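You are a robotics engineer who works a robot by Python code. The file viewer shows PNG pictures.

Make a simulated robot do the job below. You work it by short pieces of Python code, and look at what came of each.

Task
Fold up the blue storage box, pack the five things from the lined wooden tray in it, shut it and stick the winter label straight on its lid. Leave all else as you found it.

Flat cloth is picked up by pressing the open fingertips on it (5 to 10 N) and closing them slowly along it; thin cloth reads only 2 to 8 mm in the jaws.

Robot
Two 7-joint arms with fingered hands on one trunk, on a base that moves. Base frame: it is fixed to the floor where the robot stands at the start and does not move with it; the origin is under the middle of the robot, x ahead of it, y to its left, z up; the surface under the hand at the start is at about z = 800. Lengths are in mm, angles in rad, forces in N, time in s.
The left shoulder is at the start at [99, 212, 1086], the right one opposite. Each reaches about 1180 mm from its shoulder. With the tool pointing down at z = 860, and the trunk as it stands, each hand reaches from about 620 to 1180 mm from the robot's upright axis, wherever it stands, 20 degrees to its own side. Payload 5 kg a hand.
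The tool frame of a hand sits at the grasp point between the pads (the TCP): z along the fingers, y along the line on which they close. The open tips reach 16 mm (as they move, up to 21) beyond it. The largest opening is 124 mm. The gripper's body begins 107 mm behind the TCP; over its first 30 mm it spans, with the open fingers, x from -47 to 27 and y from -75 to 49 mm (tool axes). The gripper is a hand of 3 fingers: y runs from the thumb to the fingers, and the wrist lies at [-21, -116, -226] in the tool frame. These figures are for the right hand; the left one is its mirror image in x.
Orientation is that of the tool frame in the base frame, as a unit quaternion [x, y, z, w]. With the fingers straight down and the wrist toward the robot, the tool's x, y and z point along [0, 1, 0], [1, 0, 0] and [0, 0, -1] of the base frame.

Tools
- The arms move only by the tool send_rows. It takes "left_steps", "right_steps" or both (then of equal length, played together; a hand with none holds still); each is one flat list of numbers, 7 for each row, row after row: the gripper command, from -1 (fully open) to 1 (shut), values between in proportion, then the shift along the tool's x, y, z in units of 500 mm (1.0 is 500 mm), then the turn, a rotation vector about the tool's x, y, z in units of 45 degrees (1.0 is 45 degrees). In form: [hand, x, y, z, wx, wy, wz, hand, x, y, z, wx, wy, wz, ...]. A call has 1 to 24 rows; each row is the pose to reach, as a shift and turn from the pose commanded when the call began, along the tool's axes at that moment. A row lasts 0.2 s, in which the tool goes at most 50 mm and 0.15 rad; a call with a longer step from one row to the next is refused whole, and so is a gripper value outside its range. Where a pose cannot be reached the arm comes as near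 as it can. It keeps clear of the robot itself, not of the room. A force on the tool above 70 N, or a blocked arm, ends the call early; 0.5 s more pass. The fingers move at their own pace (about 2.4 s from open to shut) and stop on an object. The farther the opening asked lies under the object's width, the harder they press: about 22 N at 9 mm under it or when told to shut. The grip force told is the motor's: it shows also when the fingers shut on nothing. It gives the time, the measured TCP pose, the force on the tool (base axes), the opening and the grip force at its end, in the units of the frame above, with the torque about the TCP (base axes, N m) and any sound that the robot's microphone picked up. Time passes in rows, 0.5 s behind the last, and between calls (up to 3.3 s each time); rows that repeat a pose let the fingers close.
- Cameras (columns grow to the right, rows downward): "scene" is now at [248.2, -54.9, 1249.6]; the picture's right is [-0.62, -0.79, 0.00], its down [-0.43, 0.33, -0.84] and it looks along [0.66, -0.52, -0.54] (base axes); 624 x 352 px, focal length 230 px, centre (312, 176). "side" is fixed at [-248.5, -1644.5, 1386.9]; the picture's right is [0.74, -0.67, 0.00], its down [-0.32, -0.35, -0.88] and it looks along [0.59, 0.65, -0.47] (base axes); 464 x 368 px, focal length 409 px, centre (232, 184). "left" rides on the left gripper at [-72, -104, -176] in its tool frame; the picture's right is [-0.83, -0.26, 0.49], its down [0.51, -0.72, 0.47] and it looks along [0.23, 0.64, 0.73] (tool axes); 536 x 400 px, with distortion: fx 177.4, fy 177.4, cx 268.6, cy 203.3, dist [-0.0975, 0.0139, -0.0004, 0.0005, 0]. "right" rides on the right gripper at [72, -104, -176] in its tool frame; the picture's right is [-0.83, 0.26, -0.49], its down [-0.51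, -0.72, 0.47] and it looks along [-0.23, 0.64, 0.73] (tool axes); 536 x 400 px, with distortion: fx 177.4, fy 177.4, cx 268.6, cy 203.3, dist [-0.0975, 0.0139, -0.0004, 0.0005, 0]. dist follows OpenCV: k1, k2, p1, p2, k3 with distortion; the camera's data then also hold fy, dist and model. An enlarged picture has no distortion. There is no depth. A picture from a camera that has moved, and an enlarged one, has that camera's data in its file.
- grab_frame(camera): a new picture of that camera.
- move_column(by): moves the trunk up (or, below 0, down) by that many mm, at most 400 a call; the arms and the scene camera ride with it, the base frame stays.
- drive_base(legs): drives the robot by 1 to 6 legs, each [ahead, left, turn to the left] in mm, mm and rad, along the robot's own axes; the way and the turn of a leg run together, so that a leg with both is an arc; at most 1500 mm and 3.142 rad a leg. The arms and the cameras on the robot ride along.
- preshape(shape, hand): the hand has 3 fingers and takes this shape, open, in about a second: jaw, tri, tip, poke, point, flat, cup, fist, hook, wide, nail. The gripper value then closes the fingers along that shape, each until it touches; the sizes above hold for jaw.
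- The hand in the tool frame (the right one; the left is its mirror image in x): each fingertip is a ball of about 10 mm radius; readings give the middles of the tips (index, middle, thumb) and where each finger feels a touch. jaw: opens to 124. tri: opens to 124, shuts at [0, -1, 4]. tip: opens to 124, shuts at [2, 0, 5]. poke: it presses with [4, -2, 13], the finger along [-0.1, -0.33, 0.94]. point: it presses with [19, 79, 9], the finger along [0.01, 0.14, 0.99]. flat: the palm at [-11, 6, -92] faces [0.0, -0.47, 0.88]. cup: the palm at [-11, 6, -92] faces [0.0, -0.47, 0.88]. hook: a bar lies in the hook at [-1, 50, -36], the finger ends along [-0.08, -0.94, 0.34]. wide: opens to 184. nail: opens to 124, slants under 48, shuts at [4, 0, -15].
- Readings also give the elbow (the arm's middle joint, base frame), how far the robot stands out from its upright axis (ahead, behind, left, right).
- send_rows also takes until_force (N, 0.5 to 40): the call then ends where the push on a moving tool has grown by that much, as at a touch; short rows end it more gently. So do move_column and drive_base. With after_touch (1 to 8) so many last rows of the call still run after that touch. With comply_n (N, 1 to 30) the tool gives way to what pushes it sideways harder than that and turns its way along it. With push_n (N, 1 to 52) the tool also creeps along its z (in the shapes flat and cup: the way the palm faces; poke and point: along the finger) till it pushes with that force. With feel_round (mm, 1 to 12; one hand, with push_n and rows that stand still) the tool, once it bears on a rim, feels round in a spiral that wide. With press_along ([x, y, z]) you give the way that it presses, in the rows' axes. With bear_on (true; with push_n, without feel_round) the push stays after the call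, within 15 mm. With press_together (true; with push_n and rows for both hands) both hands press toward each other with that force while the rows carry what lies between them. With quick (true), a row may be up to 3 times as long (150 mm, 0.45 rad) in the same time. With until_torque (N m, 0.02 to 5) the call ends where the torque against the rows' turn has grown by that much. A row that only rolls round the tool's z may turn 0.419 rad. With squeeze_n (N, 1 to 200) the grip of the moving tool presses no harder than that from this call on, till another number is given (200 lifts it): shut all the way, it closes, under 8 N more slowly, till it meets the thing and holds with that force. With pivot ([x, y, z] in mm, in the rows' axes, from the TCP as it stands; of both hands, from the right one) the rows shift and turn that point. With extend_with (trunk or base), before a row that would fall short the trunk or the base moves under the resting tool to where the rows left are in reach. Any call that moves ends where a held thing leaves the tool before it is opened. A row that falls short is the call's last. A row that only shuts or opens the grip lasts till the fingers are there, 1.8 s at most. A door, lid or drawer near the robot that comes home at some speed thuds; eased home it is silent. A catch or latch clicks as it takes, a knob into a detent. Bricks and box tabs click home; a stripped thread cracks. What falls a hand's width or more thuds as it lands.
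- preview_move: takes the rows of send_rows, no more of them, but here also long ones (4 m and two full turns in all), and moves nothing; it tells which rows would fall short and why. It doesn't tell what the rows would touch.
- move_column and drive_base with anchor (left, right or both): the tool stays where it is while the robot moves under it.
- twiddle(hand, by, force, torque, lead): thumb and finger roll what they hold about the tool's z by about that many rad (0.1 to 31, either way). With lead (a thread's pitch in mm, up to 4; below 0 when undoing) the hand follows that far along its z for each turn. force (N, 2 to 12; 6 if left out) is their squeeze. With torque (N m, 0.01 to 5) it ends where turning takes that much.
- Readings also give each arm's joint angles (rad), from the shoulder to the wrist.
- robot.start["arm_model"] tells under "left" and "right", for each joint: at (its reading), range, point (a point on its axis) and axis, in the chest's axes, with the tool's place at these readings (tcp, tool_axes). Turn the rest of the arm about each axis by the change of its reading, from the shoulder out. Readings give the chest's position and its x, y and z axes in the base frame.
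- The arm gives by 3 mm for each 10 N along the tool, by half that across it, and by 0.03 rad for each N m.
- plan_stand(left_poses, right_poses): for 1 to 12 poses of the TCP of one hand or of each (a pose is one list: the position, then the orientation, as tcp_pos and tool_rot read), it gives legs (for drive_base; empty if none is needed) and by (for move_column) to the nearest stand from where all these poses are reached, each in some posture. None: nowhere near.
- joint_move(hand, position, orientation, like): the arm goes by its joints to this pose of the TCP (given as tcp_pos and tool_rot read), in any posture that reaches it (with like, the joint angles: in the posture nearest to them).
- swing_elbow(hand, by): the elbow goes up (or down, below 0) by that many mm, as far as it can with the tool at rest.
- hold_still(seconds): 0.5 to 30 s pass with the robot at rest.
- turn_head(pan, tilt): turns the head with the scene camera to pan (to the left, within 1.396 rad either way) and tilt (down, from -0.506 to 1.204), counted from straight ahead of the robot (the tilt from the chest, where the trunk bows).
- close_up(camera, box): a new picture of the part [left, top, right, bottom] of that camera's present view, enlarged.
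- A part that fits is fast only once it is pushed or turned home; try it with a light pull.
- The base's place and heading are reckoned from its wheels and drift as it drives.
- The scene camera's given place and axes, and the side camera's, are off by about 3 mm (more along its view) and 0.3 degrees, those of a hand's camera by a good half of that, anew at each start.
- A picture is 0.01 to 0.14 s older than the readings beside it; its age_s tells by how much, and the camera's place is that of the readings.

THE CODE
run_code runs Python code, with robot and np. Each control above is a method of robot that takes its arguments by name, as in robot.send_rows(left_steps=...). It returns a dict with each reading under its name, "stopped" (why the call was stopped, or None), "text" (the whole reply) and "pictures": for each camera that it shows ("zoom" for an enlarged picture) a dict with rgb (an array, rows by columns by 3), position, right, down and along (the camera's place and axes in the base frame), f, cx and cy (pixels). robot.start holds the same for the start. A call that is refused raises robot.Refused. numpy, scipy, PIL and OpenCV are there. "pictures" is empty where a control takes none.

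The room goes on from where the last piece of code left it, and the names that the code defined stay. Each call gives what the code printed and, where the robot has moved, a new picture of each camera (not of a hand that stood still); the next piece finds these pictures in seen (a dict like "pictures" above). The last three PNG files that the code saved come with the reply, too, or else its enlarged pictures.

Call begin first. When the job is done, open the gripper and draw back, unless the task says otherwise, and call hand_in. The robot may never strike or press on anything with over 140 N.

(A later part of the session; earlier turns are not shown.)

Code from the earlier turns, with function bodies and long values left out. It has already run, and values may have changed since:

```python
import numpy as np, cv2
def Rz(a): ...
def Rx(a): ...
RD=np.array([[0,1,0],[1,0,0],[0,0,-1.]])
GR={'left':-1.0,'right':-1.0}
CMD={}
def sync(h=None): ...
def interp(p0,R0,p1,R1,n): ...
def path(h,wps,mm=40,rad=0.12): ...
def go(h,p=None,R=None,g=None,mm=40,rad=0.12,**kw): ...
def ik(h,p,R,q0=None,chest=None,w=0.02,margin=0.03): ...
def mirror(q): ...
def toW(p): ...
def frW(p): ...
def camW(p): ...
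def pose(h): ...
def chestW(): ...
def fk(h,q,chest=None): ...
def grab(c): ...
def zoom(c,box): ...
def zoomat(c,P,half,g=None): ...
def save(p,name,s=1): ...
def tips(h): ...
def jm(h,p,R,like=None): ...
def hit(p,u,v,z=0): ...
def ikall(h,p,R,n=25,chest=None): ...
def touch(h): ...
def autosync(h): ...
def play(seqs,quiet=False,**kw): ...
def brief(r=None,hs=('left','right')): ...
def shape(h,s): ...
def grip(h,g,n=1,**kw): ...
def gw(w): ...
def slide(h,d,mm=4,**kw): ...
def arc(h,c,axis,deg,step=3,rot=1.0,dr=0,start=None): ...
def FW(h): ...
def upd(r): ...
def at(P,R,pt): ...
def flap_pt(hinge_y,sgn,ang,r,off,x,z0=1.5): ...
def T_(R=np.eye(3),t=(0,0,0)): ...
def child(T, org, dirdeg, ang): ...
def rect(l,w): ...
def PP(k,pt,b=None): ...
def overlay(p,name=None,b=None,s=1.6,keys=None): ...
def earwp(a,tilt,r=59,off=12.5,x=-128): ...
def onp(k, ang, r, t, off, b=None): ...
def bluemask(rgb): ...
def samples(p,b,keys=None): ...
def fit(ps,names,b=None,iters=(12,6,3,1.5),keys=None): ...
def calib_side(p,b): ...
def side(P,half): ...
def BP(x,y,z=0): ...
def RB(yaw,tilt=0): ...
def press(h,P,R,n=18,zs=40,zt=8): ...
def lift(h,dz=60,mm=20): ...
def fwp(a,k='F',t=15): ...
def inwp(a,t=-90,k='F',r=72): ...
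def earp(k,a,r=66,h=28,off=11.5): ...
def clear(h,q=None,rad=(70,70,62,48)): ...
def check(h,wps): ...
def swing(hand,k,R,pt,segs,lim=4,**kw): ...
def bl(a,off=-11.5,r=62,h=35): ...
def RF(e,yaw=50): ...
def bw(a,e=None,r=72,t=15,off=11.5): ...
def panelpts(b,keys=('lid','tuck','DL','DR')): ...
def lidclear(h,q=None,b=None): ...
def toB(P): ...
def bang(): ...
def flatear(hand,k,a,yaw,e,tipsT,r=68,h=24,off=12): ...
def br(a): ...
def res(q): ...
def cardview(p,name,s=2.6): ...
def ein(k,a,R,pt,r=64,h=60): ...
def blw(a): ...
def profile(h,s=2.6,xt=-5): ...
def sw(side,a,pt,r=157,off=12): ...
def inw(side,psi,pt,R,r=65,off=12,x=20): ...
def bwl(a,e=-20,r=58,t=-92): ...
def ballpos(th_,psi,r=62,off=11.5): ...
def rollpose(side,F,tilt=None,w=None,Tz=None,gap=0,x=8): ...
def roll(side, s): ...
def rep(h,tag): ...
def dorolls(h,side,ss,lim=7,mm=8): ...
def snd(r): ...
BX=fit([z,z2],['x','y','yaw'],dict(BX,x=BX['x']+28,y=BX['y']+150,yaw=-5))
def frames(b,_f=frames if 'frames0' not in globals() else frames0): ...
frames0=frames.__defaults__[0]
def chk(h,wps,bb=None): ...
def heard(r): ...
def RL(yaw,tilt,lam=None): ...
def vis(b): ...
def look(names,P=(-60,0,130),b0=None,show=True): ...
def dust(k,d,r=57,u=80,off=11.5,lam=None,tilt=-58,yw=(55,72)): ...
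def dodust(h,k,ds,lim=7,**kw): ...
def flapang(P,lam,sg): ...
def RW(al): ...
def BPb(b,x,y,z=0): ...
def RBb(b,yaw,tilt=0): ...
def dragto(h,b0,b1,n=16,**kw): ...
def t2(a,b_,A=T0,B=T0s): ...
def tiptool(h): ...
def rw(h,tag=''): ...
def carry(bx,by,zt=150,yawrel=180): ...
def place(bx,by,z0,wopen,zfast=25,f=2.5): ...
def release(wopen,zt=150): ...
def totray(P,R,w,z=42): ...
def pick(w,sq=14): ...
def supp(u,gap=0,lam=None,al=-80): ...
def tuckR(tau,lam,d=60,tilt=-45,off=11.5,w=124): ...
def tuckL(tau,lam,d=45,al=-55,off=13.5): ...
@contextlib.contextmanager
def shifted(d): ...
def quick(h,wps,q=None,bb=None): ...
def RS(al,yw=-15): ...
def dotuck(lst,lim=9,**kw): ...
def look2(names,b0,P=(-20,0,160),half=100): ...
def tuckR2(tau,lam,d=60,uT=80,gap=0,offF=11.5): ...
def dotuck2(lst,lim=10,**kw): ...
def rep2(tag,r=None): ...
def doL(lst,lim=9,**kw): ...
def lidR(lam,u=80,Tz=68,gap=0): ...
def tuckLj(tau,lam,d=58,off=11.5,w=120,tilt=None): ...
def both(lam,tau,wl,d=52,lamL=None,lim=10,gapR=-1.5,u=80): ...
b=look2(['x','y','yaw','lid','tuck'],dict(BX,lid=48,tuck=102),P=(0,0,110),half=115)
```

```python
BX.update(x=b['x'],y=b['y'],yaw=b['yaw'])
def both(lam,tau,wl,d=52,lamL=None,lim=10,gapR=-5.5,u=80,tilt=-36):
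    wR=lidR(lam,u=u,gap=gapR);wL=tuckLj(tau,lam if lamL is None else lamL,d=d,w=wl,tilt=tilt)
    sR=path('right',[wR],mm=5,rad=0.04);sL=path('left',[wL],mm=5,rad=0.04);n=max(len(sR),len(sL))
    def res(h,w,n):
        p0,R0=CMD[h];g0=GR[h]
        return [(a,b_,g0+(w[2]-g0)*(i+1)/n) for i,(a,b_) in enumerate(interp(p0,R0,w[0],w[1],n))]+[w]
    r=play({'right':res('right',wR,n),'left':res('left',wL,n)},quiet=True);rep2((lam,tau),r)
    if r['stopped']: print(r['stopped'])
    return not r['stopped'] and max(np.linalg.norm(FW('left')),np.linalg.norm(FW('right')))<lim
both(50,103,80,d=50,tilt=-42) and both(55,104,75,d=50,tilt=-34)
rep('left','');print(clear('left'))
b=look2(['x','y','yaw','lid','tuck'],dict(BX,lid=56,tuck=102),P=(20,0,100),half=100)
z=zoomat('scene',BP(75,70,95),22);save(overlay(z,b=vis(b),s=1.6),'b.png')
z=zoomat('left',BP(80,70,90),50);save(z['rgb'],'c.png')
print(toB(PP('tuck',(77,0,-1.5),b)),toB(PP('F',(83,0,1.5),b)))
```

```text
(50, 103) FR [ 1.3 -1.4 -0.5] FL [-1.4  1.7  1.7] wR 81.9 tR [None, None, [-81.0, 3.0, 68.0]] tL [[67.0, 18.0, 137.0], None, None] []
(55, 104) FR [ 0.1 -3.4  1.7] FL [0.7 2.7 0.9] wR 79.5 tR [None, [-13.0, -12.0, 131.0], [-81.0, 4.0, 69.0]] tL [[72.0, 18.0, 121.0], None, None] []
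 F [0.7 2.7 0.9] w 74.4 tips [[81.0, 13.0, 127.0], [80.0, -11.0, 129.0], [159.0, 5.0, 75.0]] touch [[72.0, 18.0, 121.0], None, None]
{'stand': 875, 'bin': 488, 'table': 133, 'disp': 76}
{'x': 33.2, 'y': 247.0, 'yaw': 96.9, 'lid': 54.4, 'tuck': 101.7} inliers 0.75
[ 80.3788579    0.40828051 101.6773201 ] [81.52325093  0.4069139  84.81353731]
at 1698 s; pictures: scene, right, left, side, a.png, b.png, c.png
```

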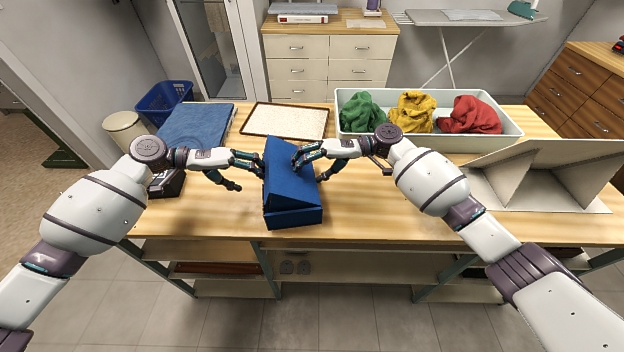

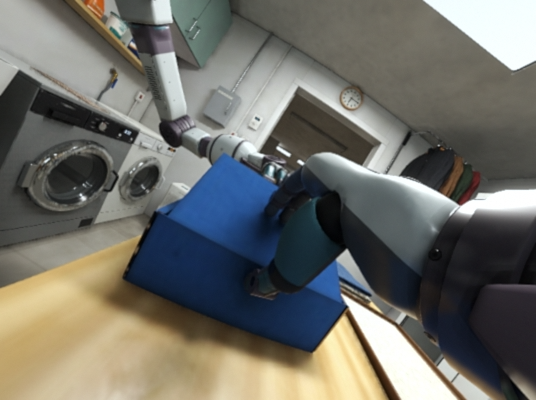

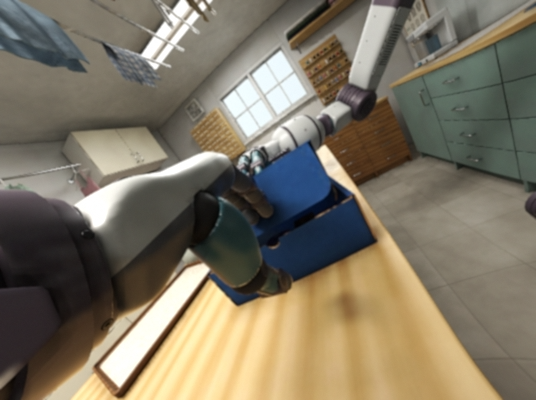

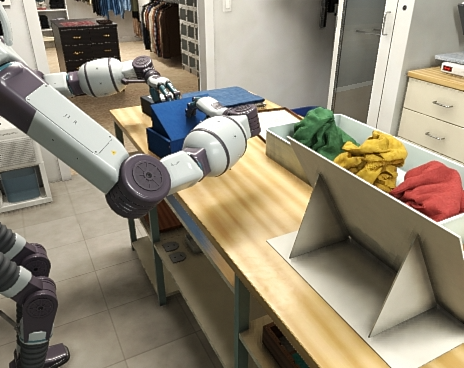

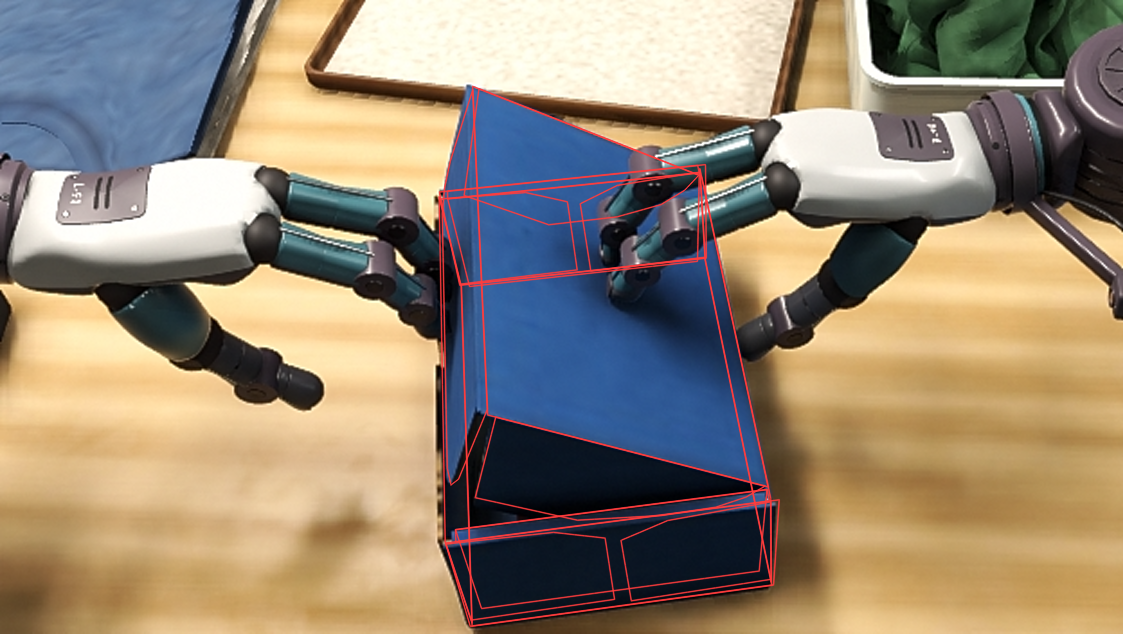

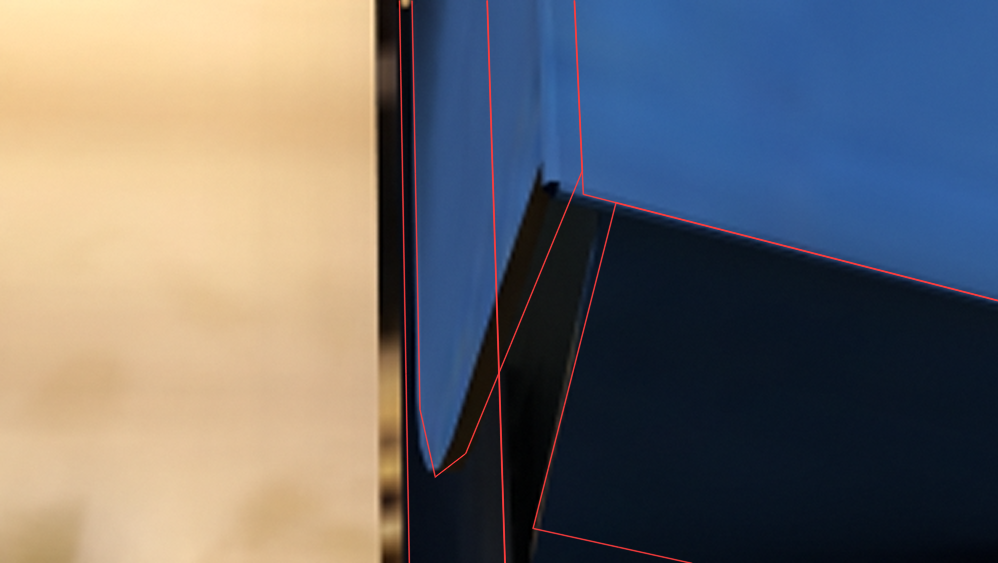

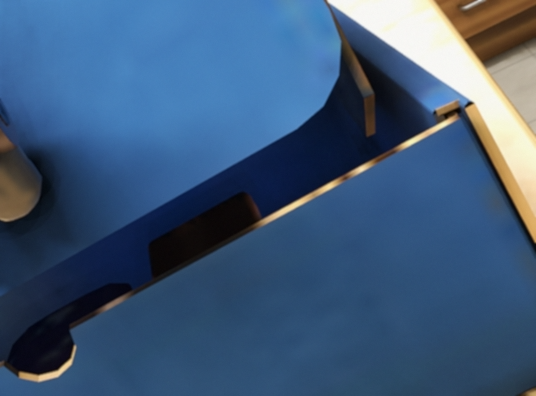

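```python
import inspect
rep('left','L');rep('right','R')
zz=zoomat('scene',BP(40,0,100),60);zs=side(BP(40,0,100),40)
save(zz,'a.png',1.5);save(zs,'b.png',1.5)
g=grab('left');save(g,'c.png',1.8)
print(b)
```

```text
L F [0.7 2.7 0.9] w 74.4 tips [[81.0, 13.0, 127.0], [80.0, -11.0, 129.0], [159.0, 5.0, 75.0]] touch [[72.0, 18.0, 121.0], None, None]
R F [ 0.1 -3.4  1.7] w 79.5 tips [[-22.0, 12.0, 137.0], [-19.0, -12.0, 139.0], [-90.0, 4.0, 69.0]] touch [None, [-13.0, -12.0, 131.0], [-81.0, 4.0, 69.0]]
{'x': 33.249981898671415, 'y': 241.50529026837071, 'yaw': 96.88424250716638, 'z': 1.8, 'F': 89, 'B': 92, 'FL': 90, 'FR': 90, 'BL': 90, 'BR': 89, 'L': 90, 'L1': 90, 'L2': 90, 'R': 90, 'R1': 90, 'R2': 90, 'lid': 54.42284198690697, 'DL': 97, 'DR': 95, 'tuck': 101.71130347491898}
at 1698 s; pictures: a.png, b.png, c.png
```

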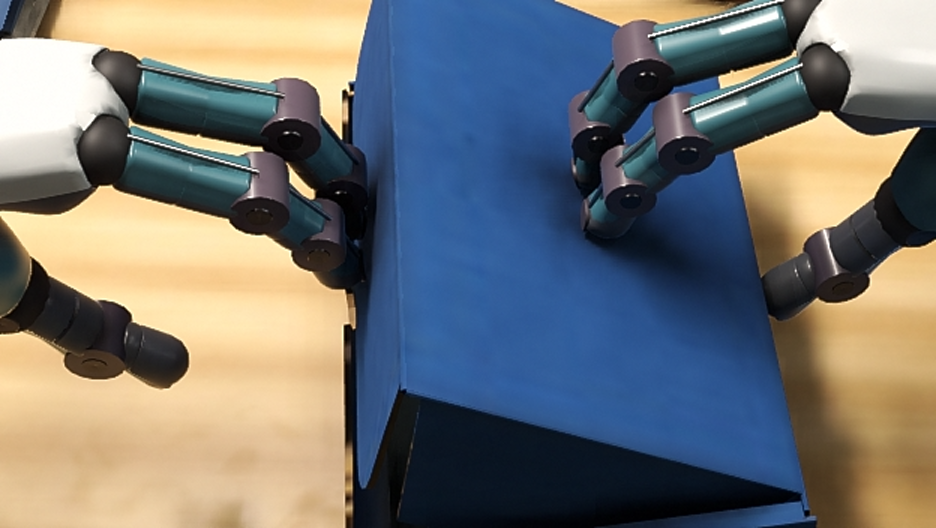

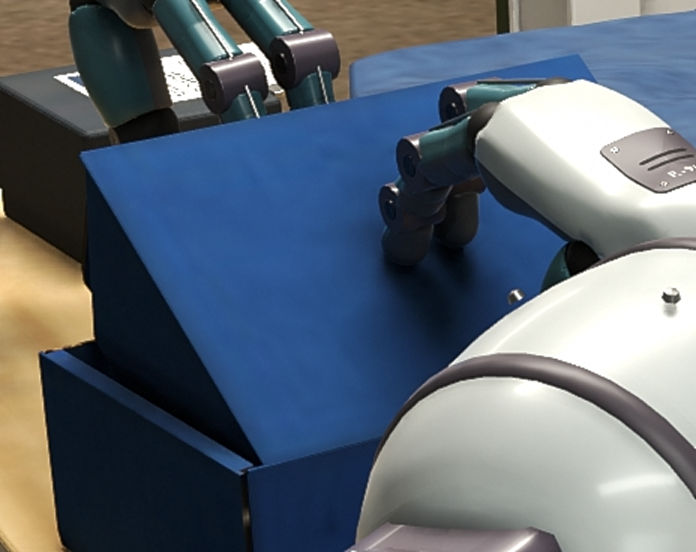

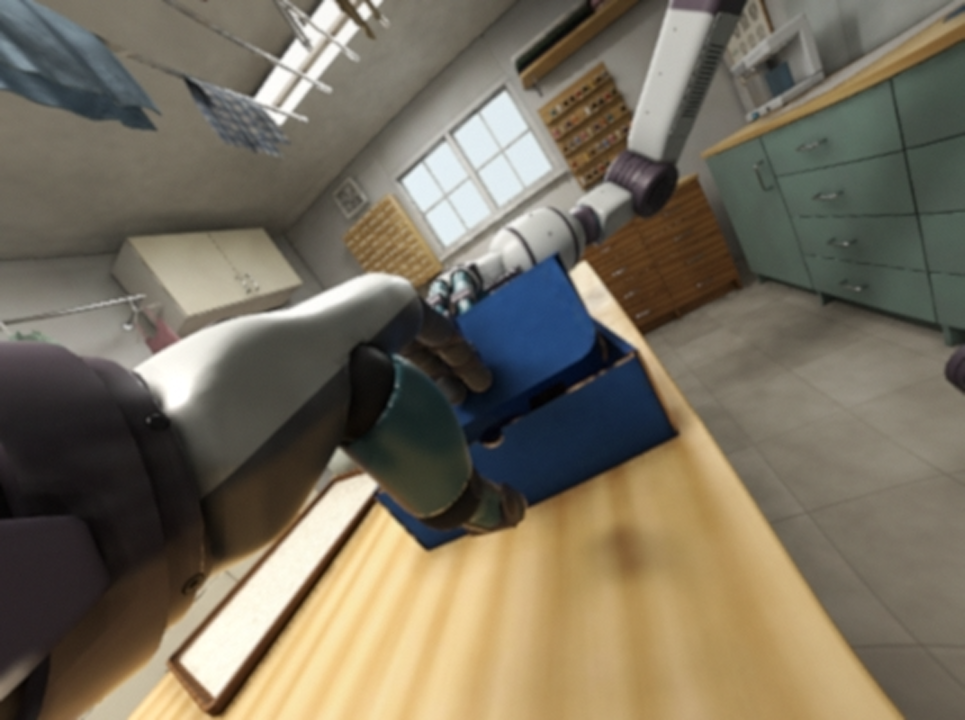

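```python
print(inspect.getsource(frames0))
for lam,tau in [(54.4,101.7),(55,104),(59,104),(59,107),(62,104),(62,107),(65,104),(65,100),(68,100),(72,98),(80,95),(88,90)]:
    bb=dict(BX,lid=lam,tuck=tau)
    print(lam,tau,'crease',toB(PP('tuck',(0,0,0),bb)).round(1),'tip',toB(PP('tuck',(75,0,0),bb)).round(1),'finger d50',toB(PP('tuck',(50,0,-11.5),bb)).round(1))
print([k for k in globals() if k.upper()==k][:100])
```

```text
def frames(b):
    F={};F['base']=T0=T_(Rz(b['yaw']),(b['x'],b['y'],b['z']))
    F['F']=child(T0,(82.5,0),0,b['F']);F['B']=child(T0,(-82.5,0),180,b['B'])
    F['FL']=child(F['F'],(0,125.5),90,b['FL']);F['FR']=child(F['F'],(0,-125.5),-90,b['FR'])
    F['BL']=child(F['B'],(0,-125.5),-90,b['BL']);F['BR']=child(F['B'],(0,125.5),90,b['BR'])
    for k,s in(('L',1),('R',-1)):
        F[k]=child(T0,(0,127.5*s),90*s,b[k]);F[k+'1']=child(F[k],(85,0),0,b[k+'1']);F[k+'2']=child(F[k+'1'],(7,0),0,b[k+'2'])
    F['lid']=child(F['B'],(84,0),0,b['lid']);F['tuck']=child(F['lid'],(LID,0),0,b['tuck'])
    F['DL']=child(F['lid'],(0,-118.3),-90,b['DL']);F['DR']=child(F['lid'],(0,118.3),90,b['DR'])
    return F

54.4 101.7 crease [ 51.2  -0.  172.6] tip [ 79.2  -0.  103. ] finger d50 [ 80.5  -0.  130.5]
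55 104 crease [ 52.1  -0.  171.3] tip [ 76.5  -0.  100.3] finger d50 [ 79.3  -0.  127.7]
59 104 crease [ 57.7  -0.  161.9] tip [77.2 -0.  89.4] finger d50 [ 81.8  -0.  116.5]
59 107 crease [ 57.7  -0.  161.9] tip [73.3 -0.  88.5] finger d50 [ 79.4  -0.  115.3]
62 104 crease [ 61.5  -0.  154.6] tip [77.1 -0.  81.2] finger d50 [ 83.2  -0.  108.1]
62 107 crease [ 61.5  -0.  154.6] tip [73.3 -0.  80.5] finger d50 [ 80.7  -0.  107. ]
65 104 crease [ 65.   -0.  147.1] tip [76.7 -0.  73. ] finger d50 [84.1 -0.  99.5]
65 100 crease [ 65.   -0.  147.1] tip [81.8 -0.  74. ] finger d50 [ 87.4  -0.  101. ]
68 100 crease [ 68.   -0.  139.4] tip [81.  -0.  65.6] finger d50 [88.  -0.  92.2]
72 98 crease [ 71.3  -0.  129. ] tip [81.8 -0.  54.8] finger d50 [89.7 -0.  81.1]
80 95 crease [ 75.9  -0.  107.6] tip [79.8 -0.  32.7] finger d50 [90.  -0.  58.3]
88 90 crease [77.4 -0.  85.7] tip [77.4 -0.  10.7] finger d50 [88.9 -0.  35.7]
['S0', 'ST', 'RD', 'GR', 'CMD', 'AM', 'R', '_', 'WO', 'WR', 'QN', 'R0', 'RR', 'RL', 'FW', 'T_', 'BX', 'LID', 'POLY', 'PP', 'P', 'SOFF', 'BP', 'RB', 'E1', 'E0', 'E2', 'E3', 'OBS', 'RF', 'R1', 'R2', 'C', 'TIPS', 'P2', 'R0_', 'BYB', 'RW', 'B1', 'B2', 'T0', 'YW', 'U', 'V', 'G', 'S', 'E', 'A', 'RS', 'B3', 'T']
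at 1698 s; pictures: none, as the robot has not moved
```

```python
ok=both(57,107,75,d=48,tilt=-34)
if ok: ok=both(60,107,75,d=46,tilt=-34,lim=8)
zz=zoomat('scene',BP(40,0,100),60);save(zz,'a.png',1.5)
g=grab('left');z=zoomat('left',BP(84,-60,85),70,g);save(z,'c.png',1.5)
```

```text
(57, 107) FR [ 0.5 -3.   2.5] FL [ 1.2  2.6 -1.2] wR 79.1 tR [None, [-13.0, -11.0, 129.0], [-81.0, 5.0, 68.0]] tL [[69.0, 20.0, 115.0], None, None] []
(60, 107) FR [ 0.4 -3.7  1.4] FL [-1.1  2.1  0.3] wR 82.2 tR [None, [-9.0, -12.0, 126.0], [-82.0, 3.0, 69.0]] tL [[72.0, 20.0, 112.0], [68.0, -10.0, 136.0], None] []
at 1700 s; pictures: scene, right, left, side, a.png, c.png
```

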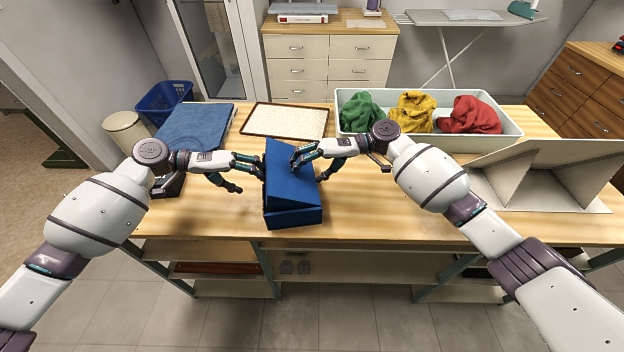

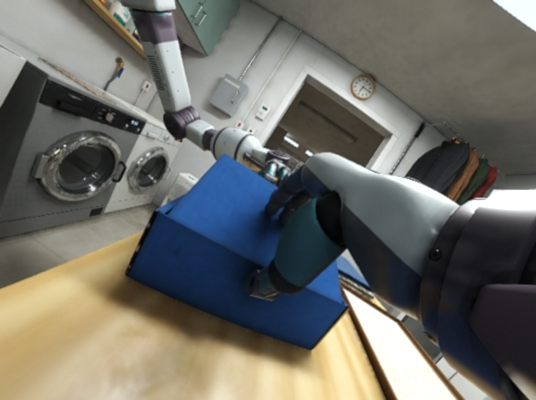

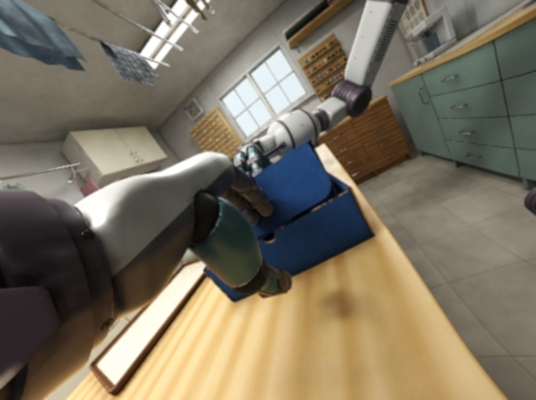

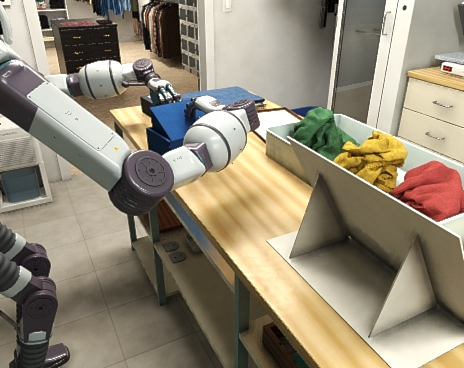

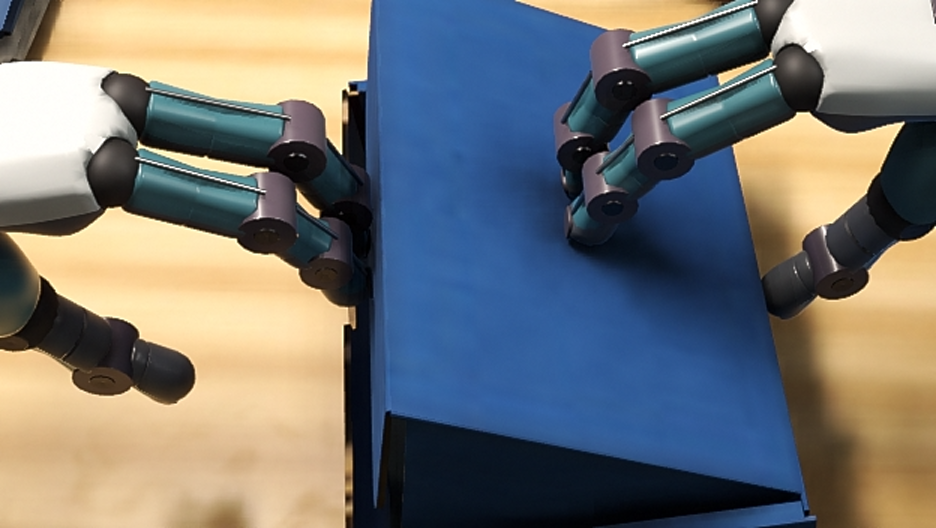

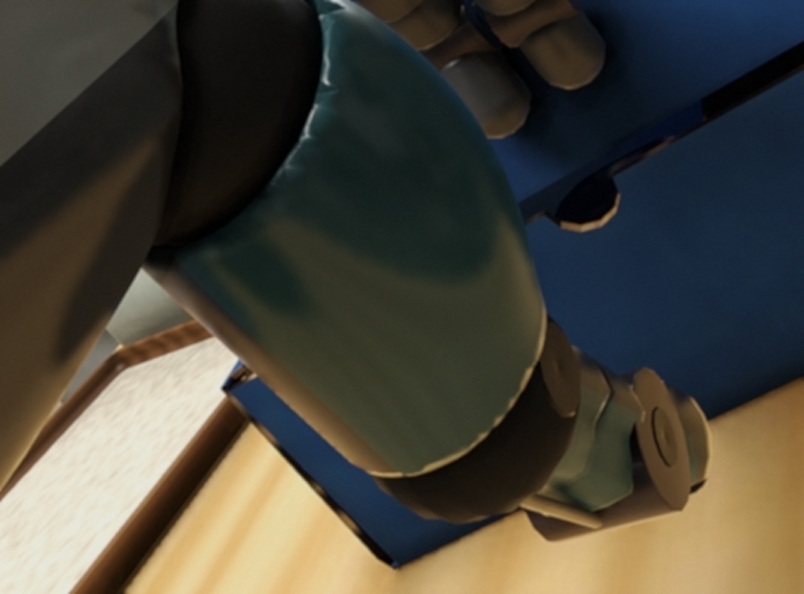

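```python
ok=both(63,104,75,d=44,tilt=-34,lim=8)
if ok: ok=both(66,102,75,d=40,tilt=-34,lim=8)
zz=zoomat('scene',BP(40,0,100),60);save(zz,'a.png',1.5)
g=grab('left');z=zoomat('left',BP(84,60,85),70,g);save(z,'c.png',1.5)
```

```text
(63, 104) FR [ 0.4 -3.9  2.3] FL [-0.6  2.9 -0.4] wR 81.6 tR [None, [-7.0, -12.0, 124.0], [-82.0, 4.0, 70.0]] tL [[73.0, 18.0, 105.0], [69.0, -10.0, 129.0], None] []
(66, 102) FR [ 0.2 -3.1  4.4] FL [ 0.2  3.7 -0.7] wR 78.6 tR [[-3.0, 16.0, 119.0], [-4.0, -12.0, 118.0], [-81.0, 3.0, 70.0]] tL [[77.0, 18.0, 102.0], [72.0, -11.0, 126.0], None] []
at 1702 s; pictures: scene, right, left, side, a.png, c.png
```

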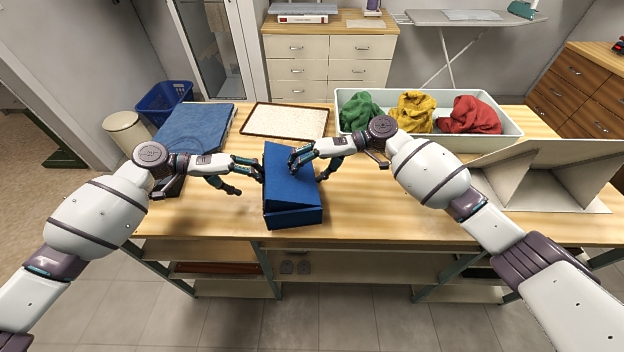

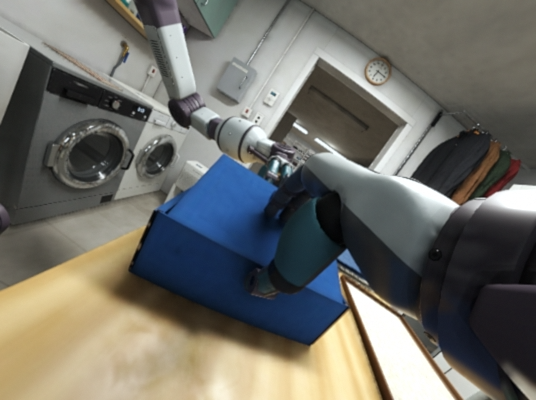

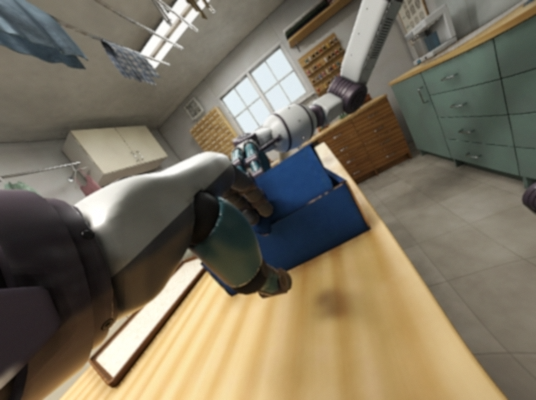

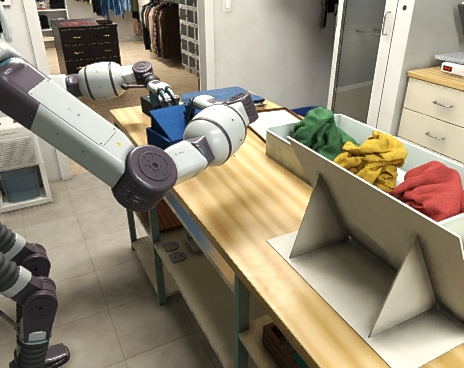

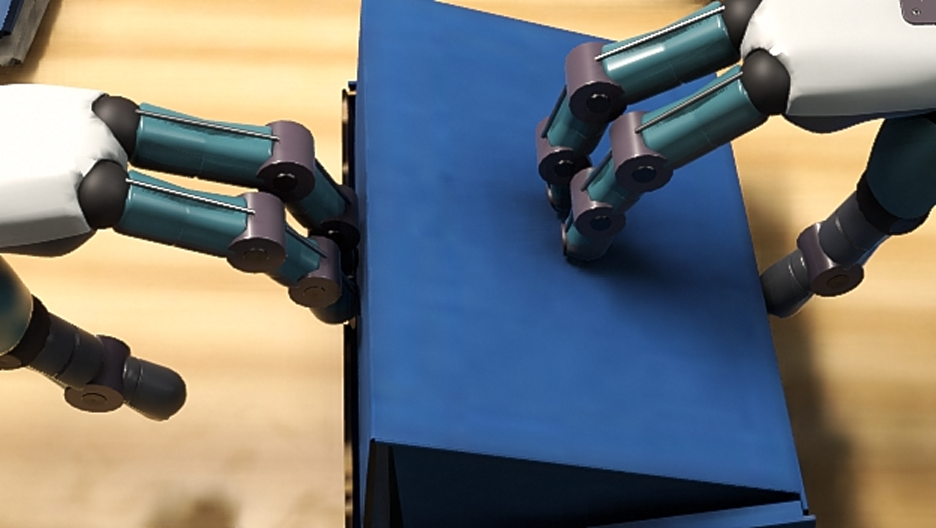

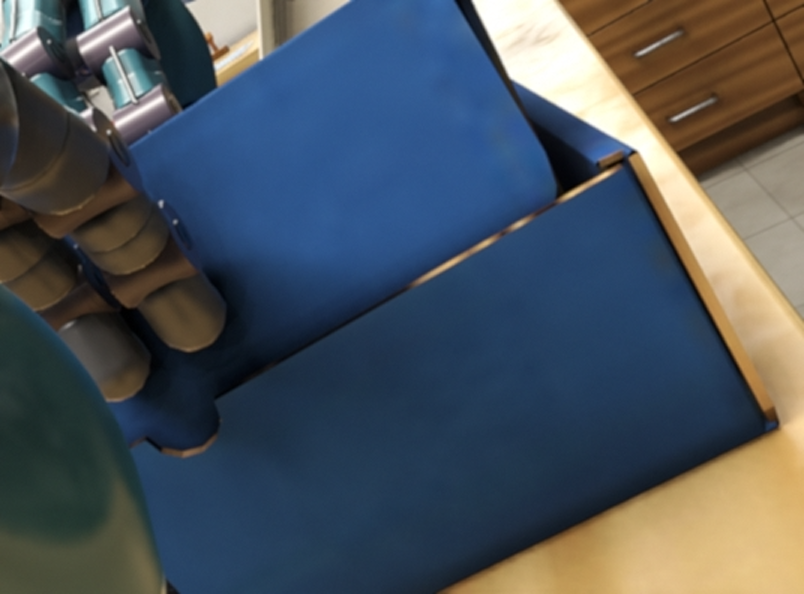

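```python
p,R=CMD['left']
go('left',p+Rz(BX['yaw'])@[8,0,2],mm=3,quiet=True);rep2('Loff')
go('left',p+Rz(BX['yaw'])@[30,0,25],mm=15,quiet=True);rep2('Loff')
for lam in (70,74):
    r=play({'right':path('right',[lidR(lam,gap=-5.5)],mm=4,rad=0.04)+[lidR(lam,gap=-5.5)]},quiet=True);rep2(lam,r)
    if np.linalg.norm(FW('right'))>10: break
zz=zoomat('scene',BP(40,0,100),60);save(zz,'a.png',1.5)
g=grab('left');z=zoomat('left',BP(84,60,85),70,g);save(z,'c.png',1.5)
```

```text
Loff FR [-0.1 -0.6  3.3] FL [-0.1  0.2  0.4] wR 79.3 tR [None, [-3.0, -12.0, 118.0], [-81.0, 2.0, 70.0]] tL [] 
Loff FR [ 1.6 -0.6  3. ] FL [0.4 0.5 0. ] wR 79.3 tR [None, [-4.0, -12.0, 118.0], [-82.0, 3.0, 69.0]] tL [] 
70 FR [ 0.2 -1.5  3.1] FL [-0.2  0.4 -0.1] wR 80.0 tR [None, [-2.0, -12.0, 113.0], None] tL [] []
74 FR [ 0.2 -1.3  2.6] FL [-0.3  0.8  0. ] wR 79.2 tR [None, [-0.0, -11.0, 106.0], [-81.0, 3.0, 69.0]] tL [] []
at 1706 s; pictures: scene, right, left, side, a.png, c.png
```

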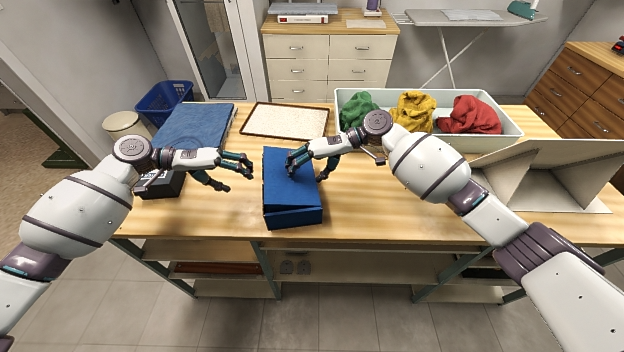

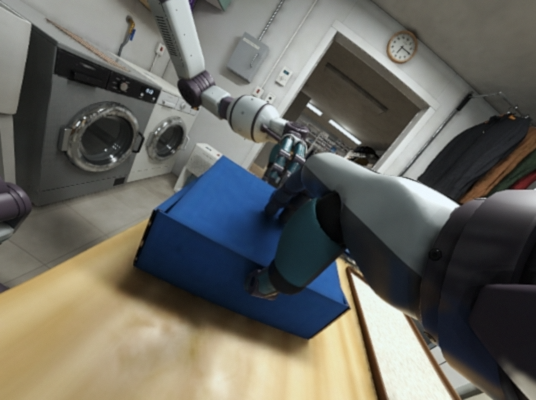

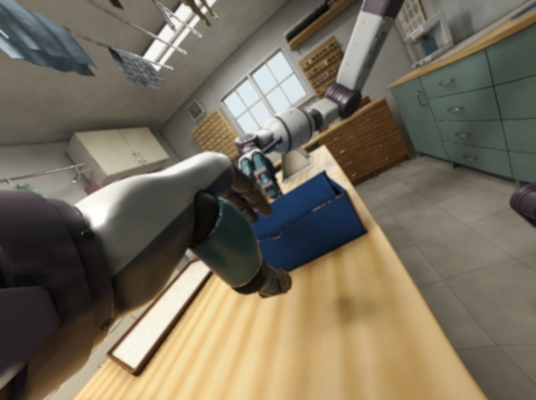

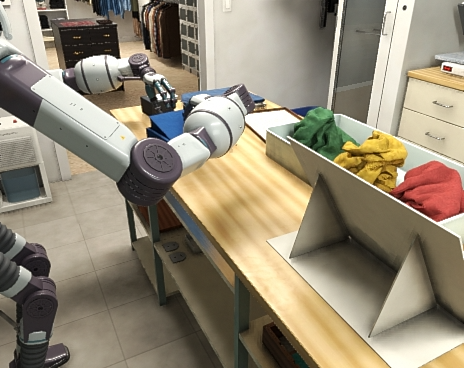

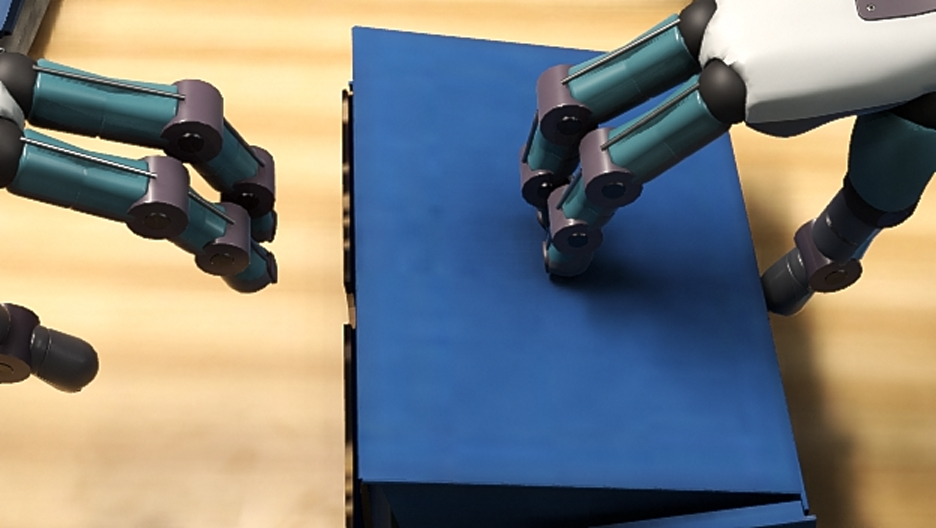

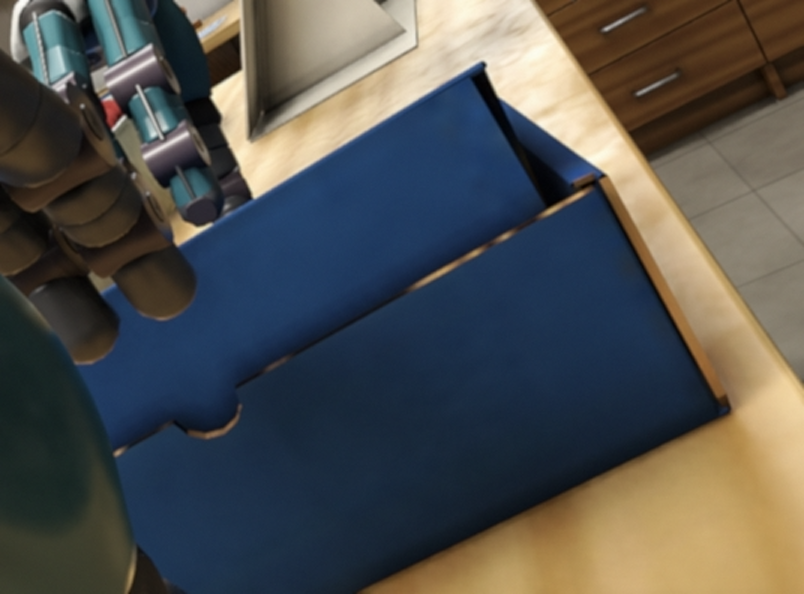

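```python
for lam in (78,82,85,88):
    r=play({'right':path('right',[lidR(lam,gap=-5.0)],mm=4,rad=0.04)+[lidR(lam,gap=-5.0)]},quiet=True);rep2(lam,r)
    if np.linalg.norm(FW('right'))>9: break
zz=zoomat('scene',BP(0,0,85),60);save(zz,'a.png',1.5)
g=grab('left');z=zoomat('left',BP(84,60,85),70,g);save(z,'c.png',1.5)
```

```text
78 FR [ 1.5 -0.8  2.5] FL [0.6 0.  0.2] wR 78.6 tR [None, [2.0, -14.0, 102.0], [-81.0, 2.0, 70.0]] tL [] []
82 FR [0.3 0.3 2.2] FL [-0.7 -0.4 -0.7] wR 78.0 tR [None, [2.0, -13.0, 97.0], [-81.0, 4.0, 70.0]] tL [] []
85 FR [0.1 0.5 2.3] FL [ 0.3 -0.   0. ] wR 77.0 tR [None, [2.0, -13.0, 92.0], [-82.0, 4.0, 70.0]] tL [] []
88 FR [-0.   0.2  2.4] FL [-0.6 -0.1  0.5] wR 76.8 tR [None, [4.0, -9.0, 88.0], None] tL [] []
at 1709 s; pictures: scene, right, side, a.png, c.png
```

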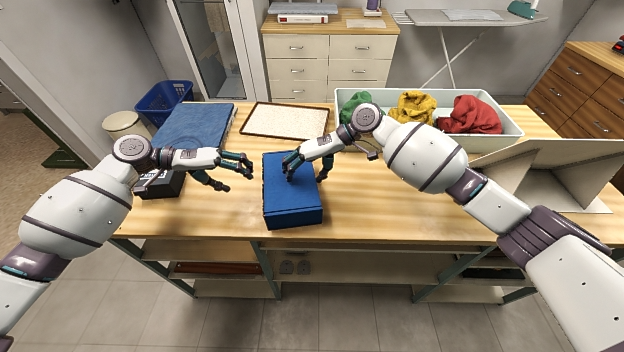

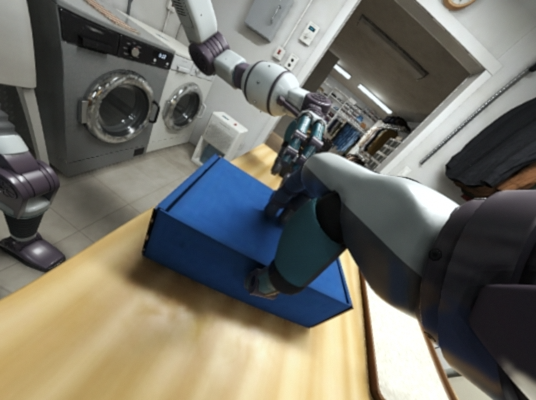

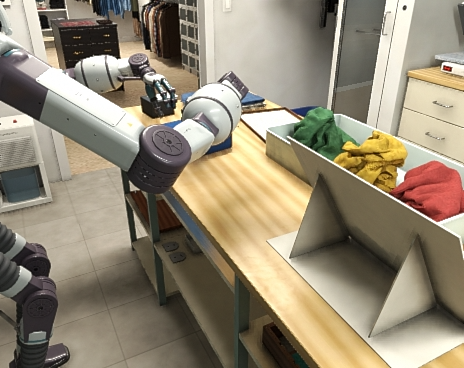

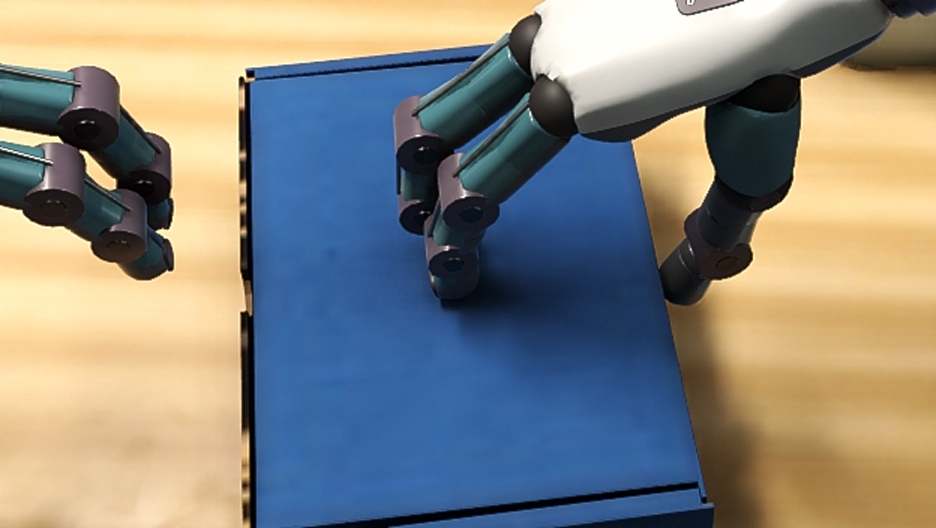

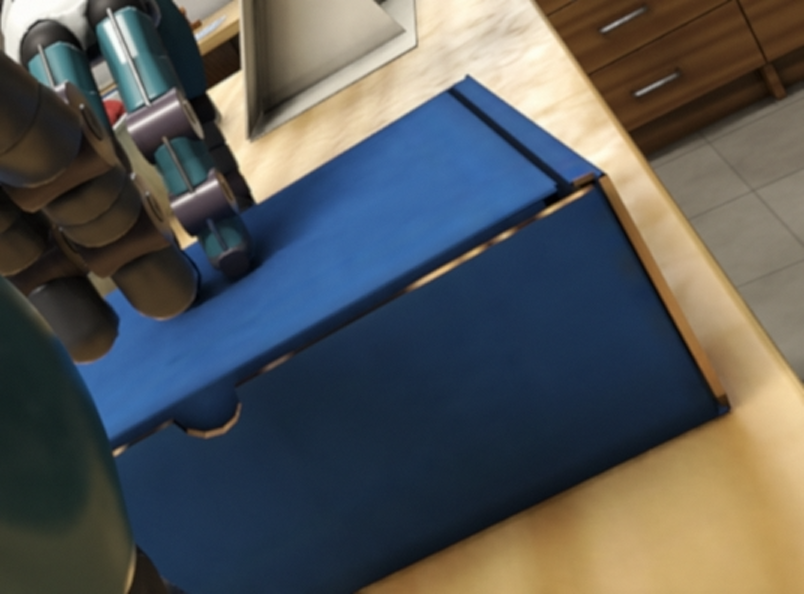

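```python
for lam in (89.5,91,92.5,94):
    r=play({'right':path('right',[lidR(lam,gap=-4.0)],mm=2,rad=0.04)+[lidR(lam,gap=-4.0)]*2},quiet=True);rep2(lam,r)
    if FW('right')[2]>6: break
zz=zoomat('scene',BP(0,0,85),60);save(zz,'a.png',1.5)
g=grab('left');z=zoomat('left',BP(84,60,85),70,g);save(z,'c.png',1.5)
```

```text
89.5 FR [ 0.5 -0.4  1.9] FL [0.1 0.1 0.4] wR 77.0 tR [None, [3.0, -11.0, 86.0], None] tL [] []
91 FR [0.2 0.1 2.2] FL [-0.2  0.3  0.2] wR 77.1 tR [None, [3.0, -11.0, 84.0], None] tL [] []
92.5 FR [ 1.  -0.3  5. ] FL [0.1 0.  0.1] wR 77.1 tR [None, [3.0, -10.0, 83.0], None] tL [] []
94 FR [-0.7 -1.1  8. ] FL [-0.1 -0.1  0. ] wR 76.4 tR [None, [1.0, -8.0, 83.0], None] tL [] []
at 1712 s; pictures: scene, right, side, a.png, c.png
```

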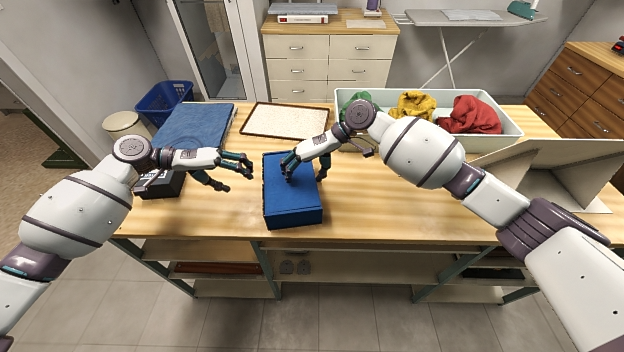

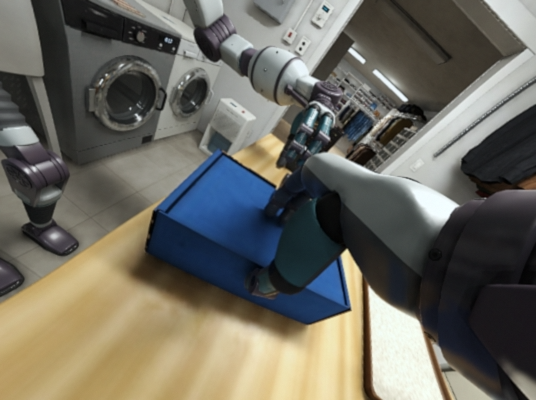

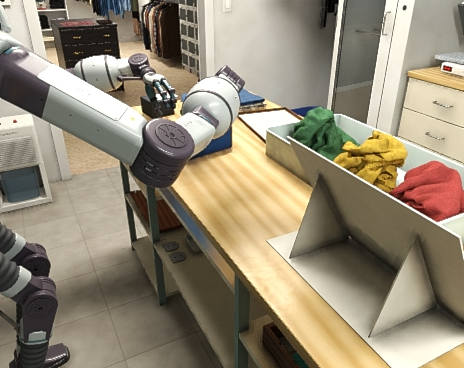

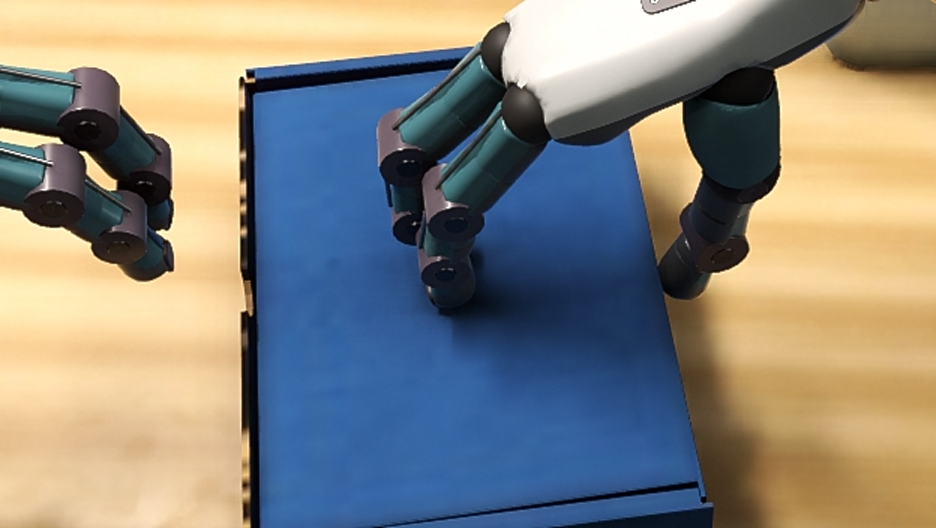

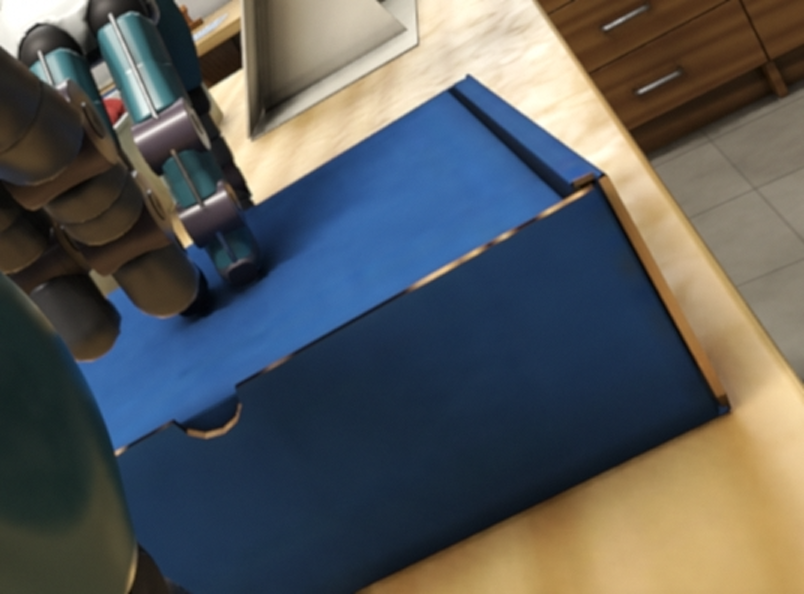

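```python
p,R=CMD['right']
for dz in (3,6,10,20):
    r=go('right',p+[0,-1,dz],mm=2,quiet=True);rep2(dz,r)
zz=zoomat('scene',BP(0,0,85),60);save(zz,'a.png',1.5)
g=grab('left');z=zoomat('left',BP(84,60,85),70,g);save(z,'c.png',1.5)
```

```text
3 FR [1.3 0.3 5.9] FL [0.1 0.  0.3] wR 76.4 tR [None, [2.0, -10.0, 84.0], None] tL [] []
6 FR [-0.1  1.1  1.7] FL [-1.1  0.5  0.2] wR 76.3 tR [None, [4.0, -12.0, 84.0], None] tL [] []
10 FR [ 1.1 -0.1  0. ] FL [ 0.1 -1.   0.1] wR 76.3 tR [] tL [] []
20 FR [-0.3 -0.7 -0.1] FL [ 0.9 -0.5  0. ] wR 76.3 tR [] tL [] []
at 1715 s; pictures: scene, right, side, a.png, c.png
```

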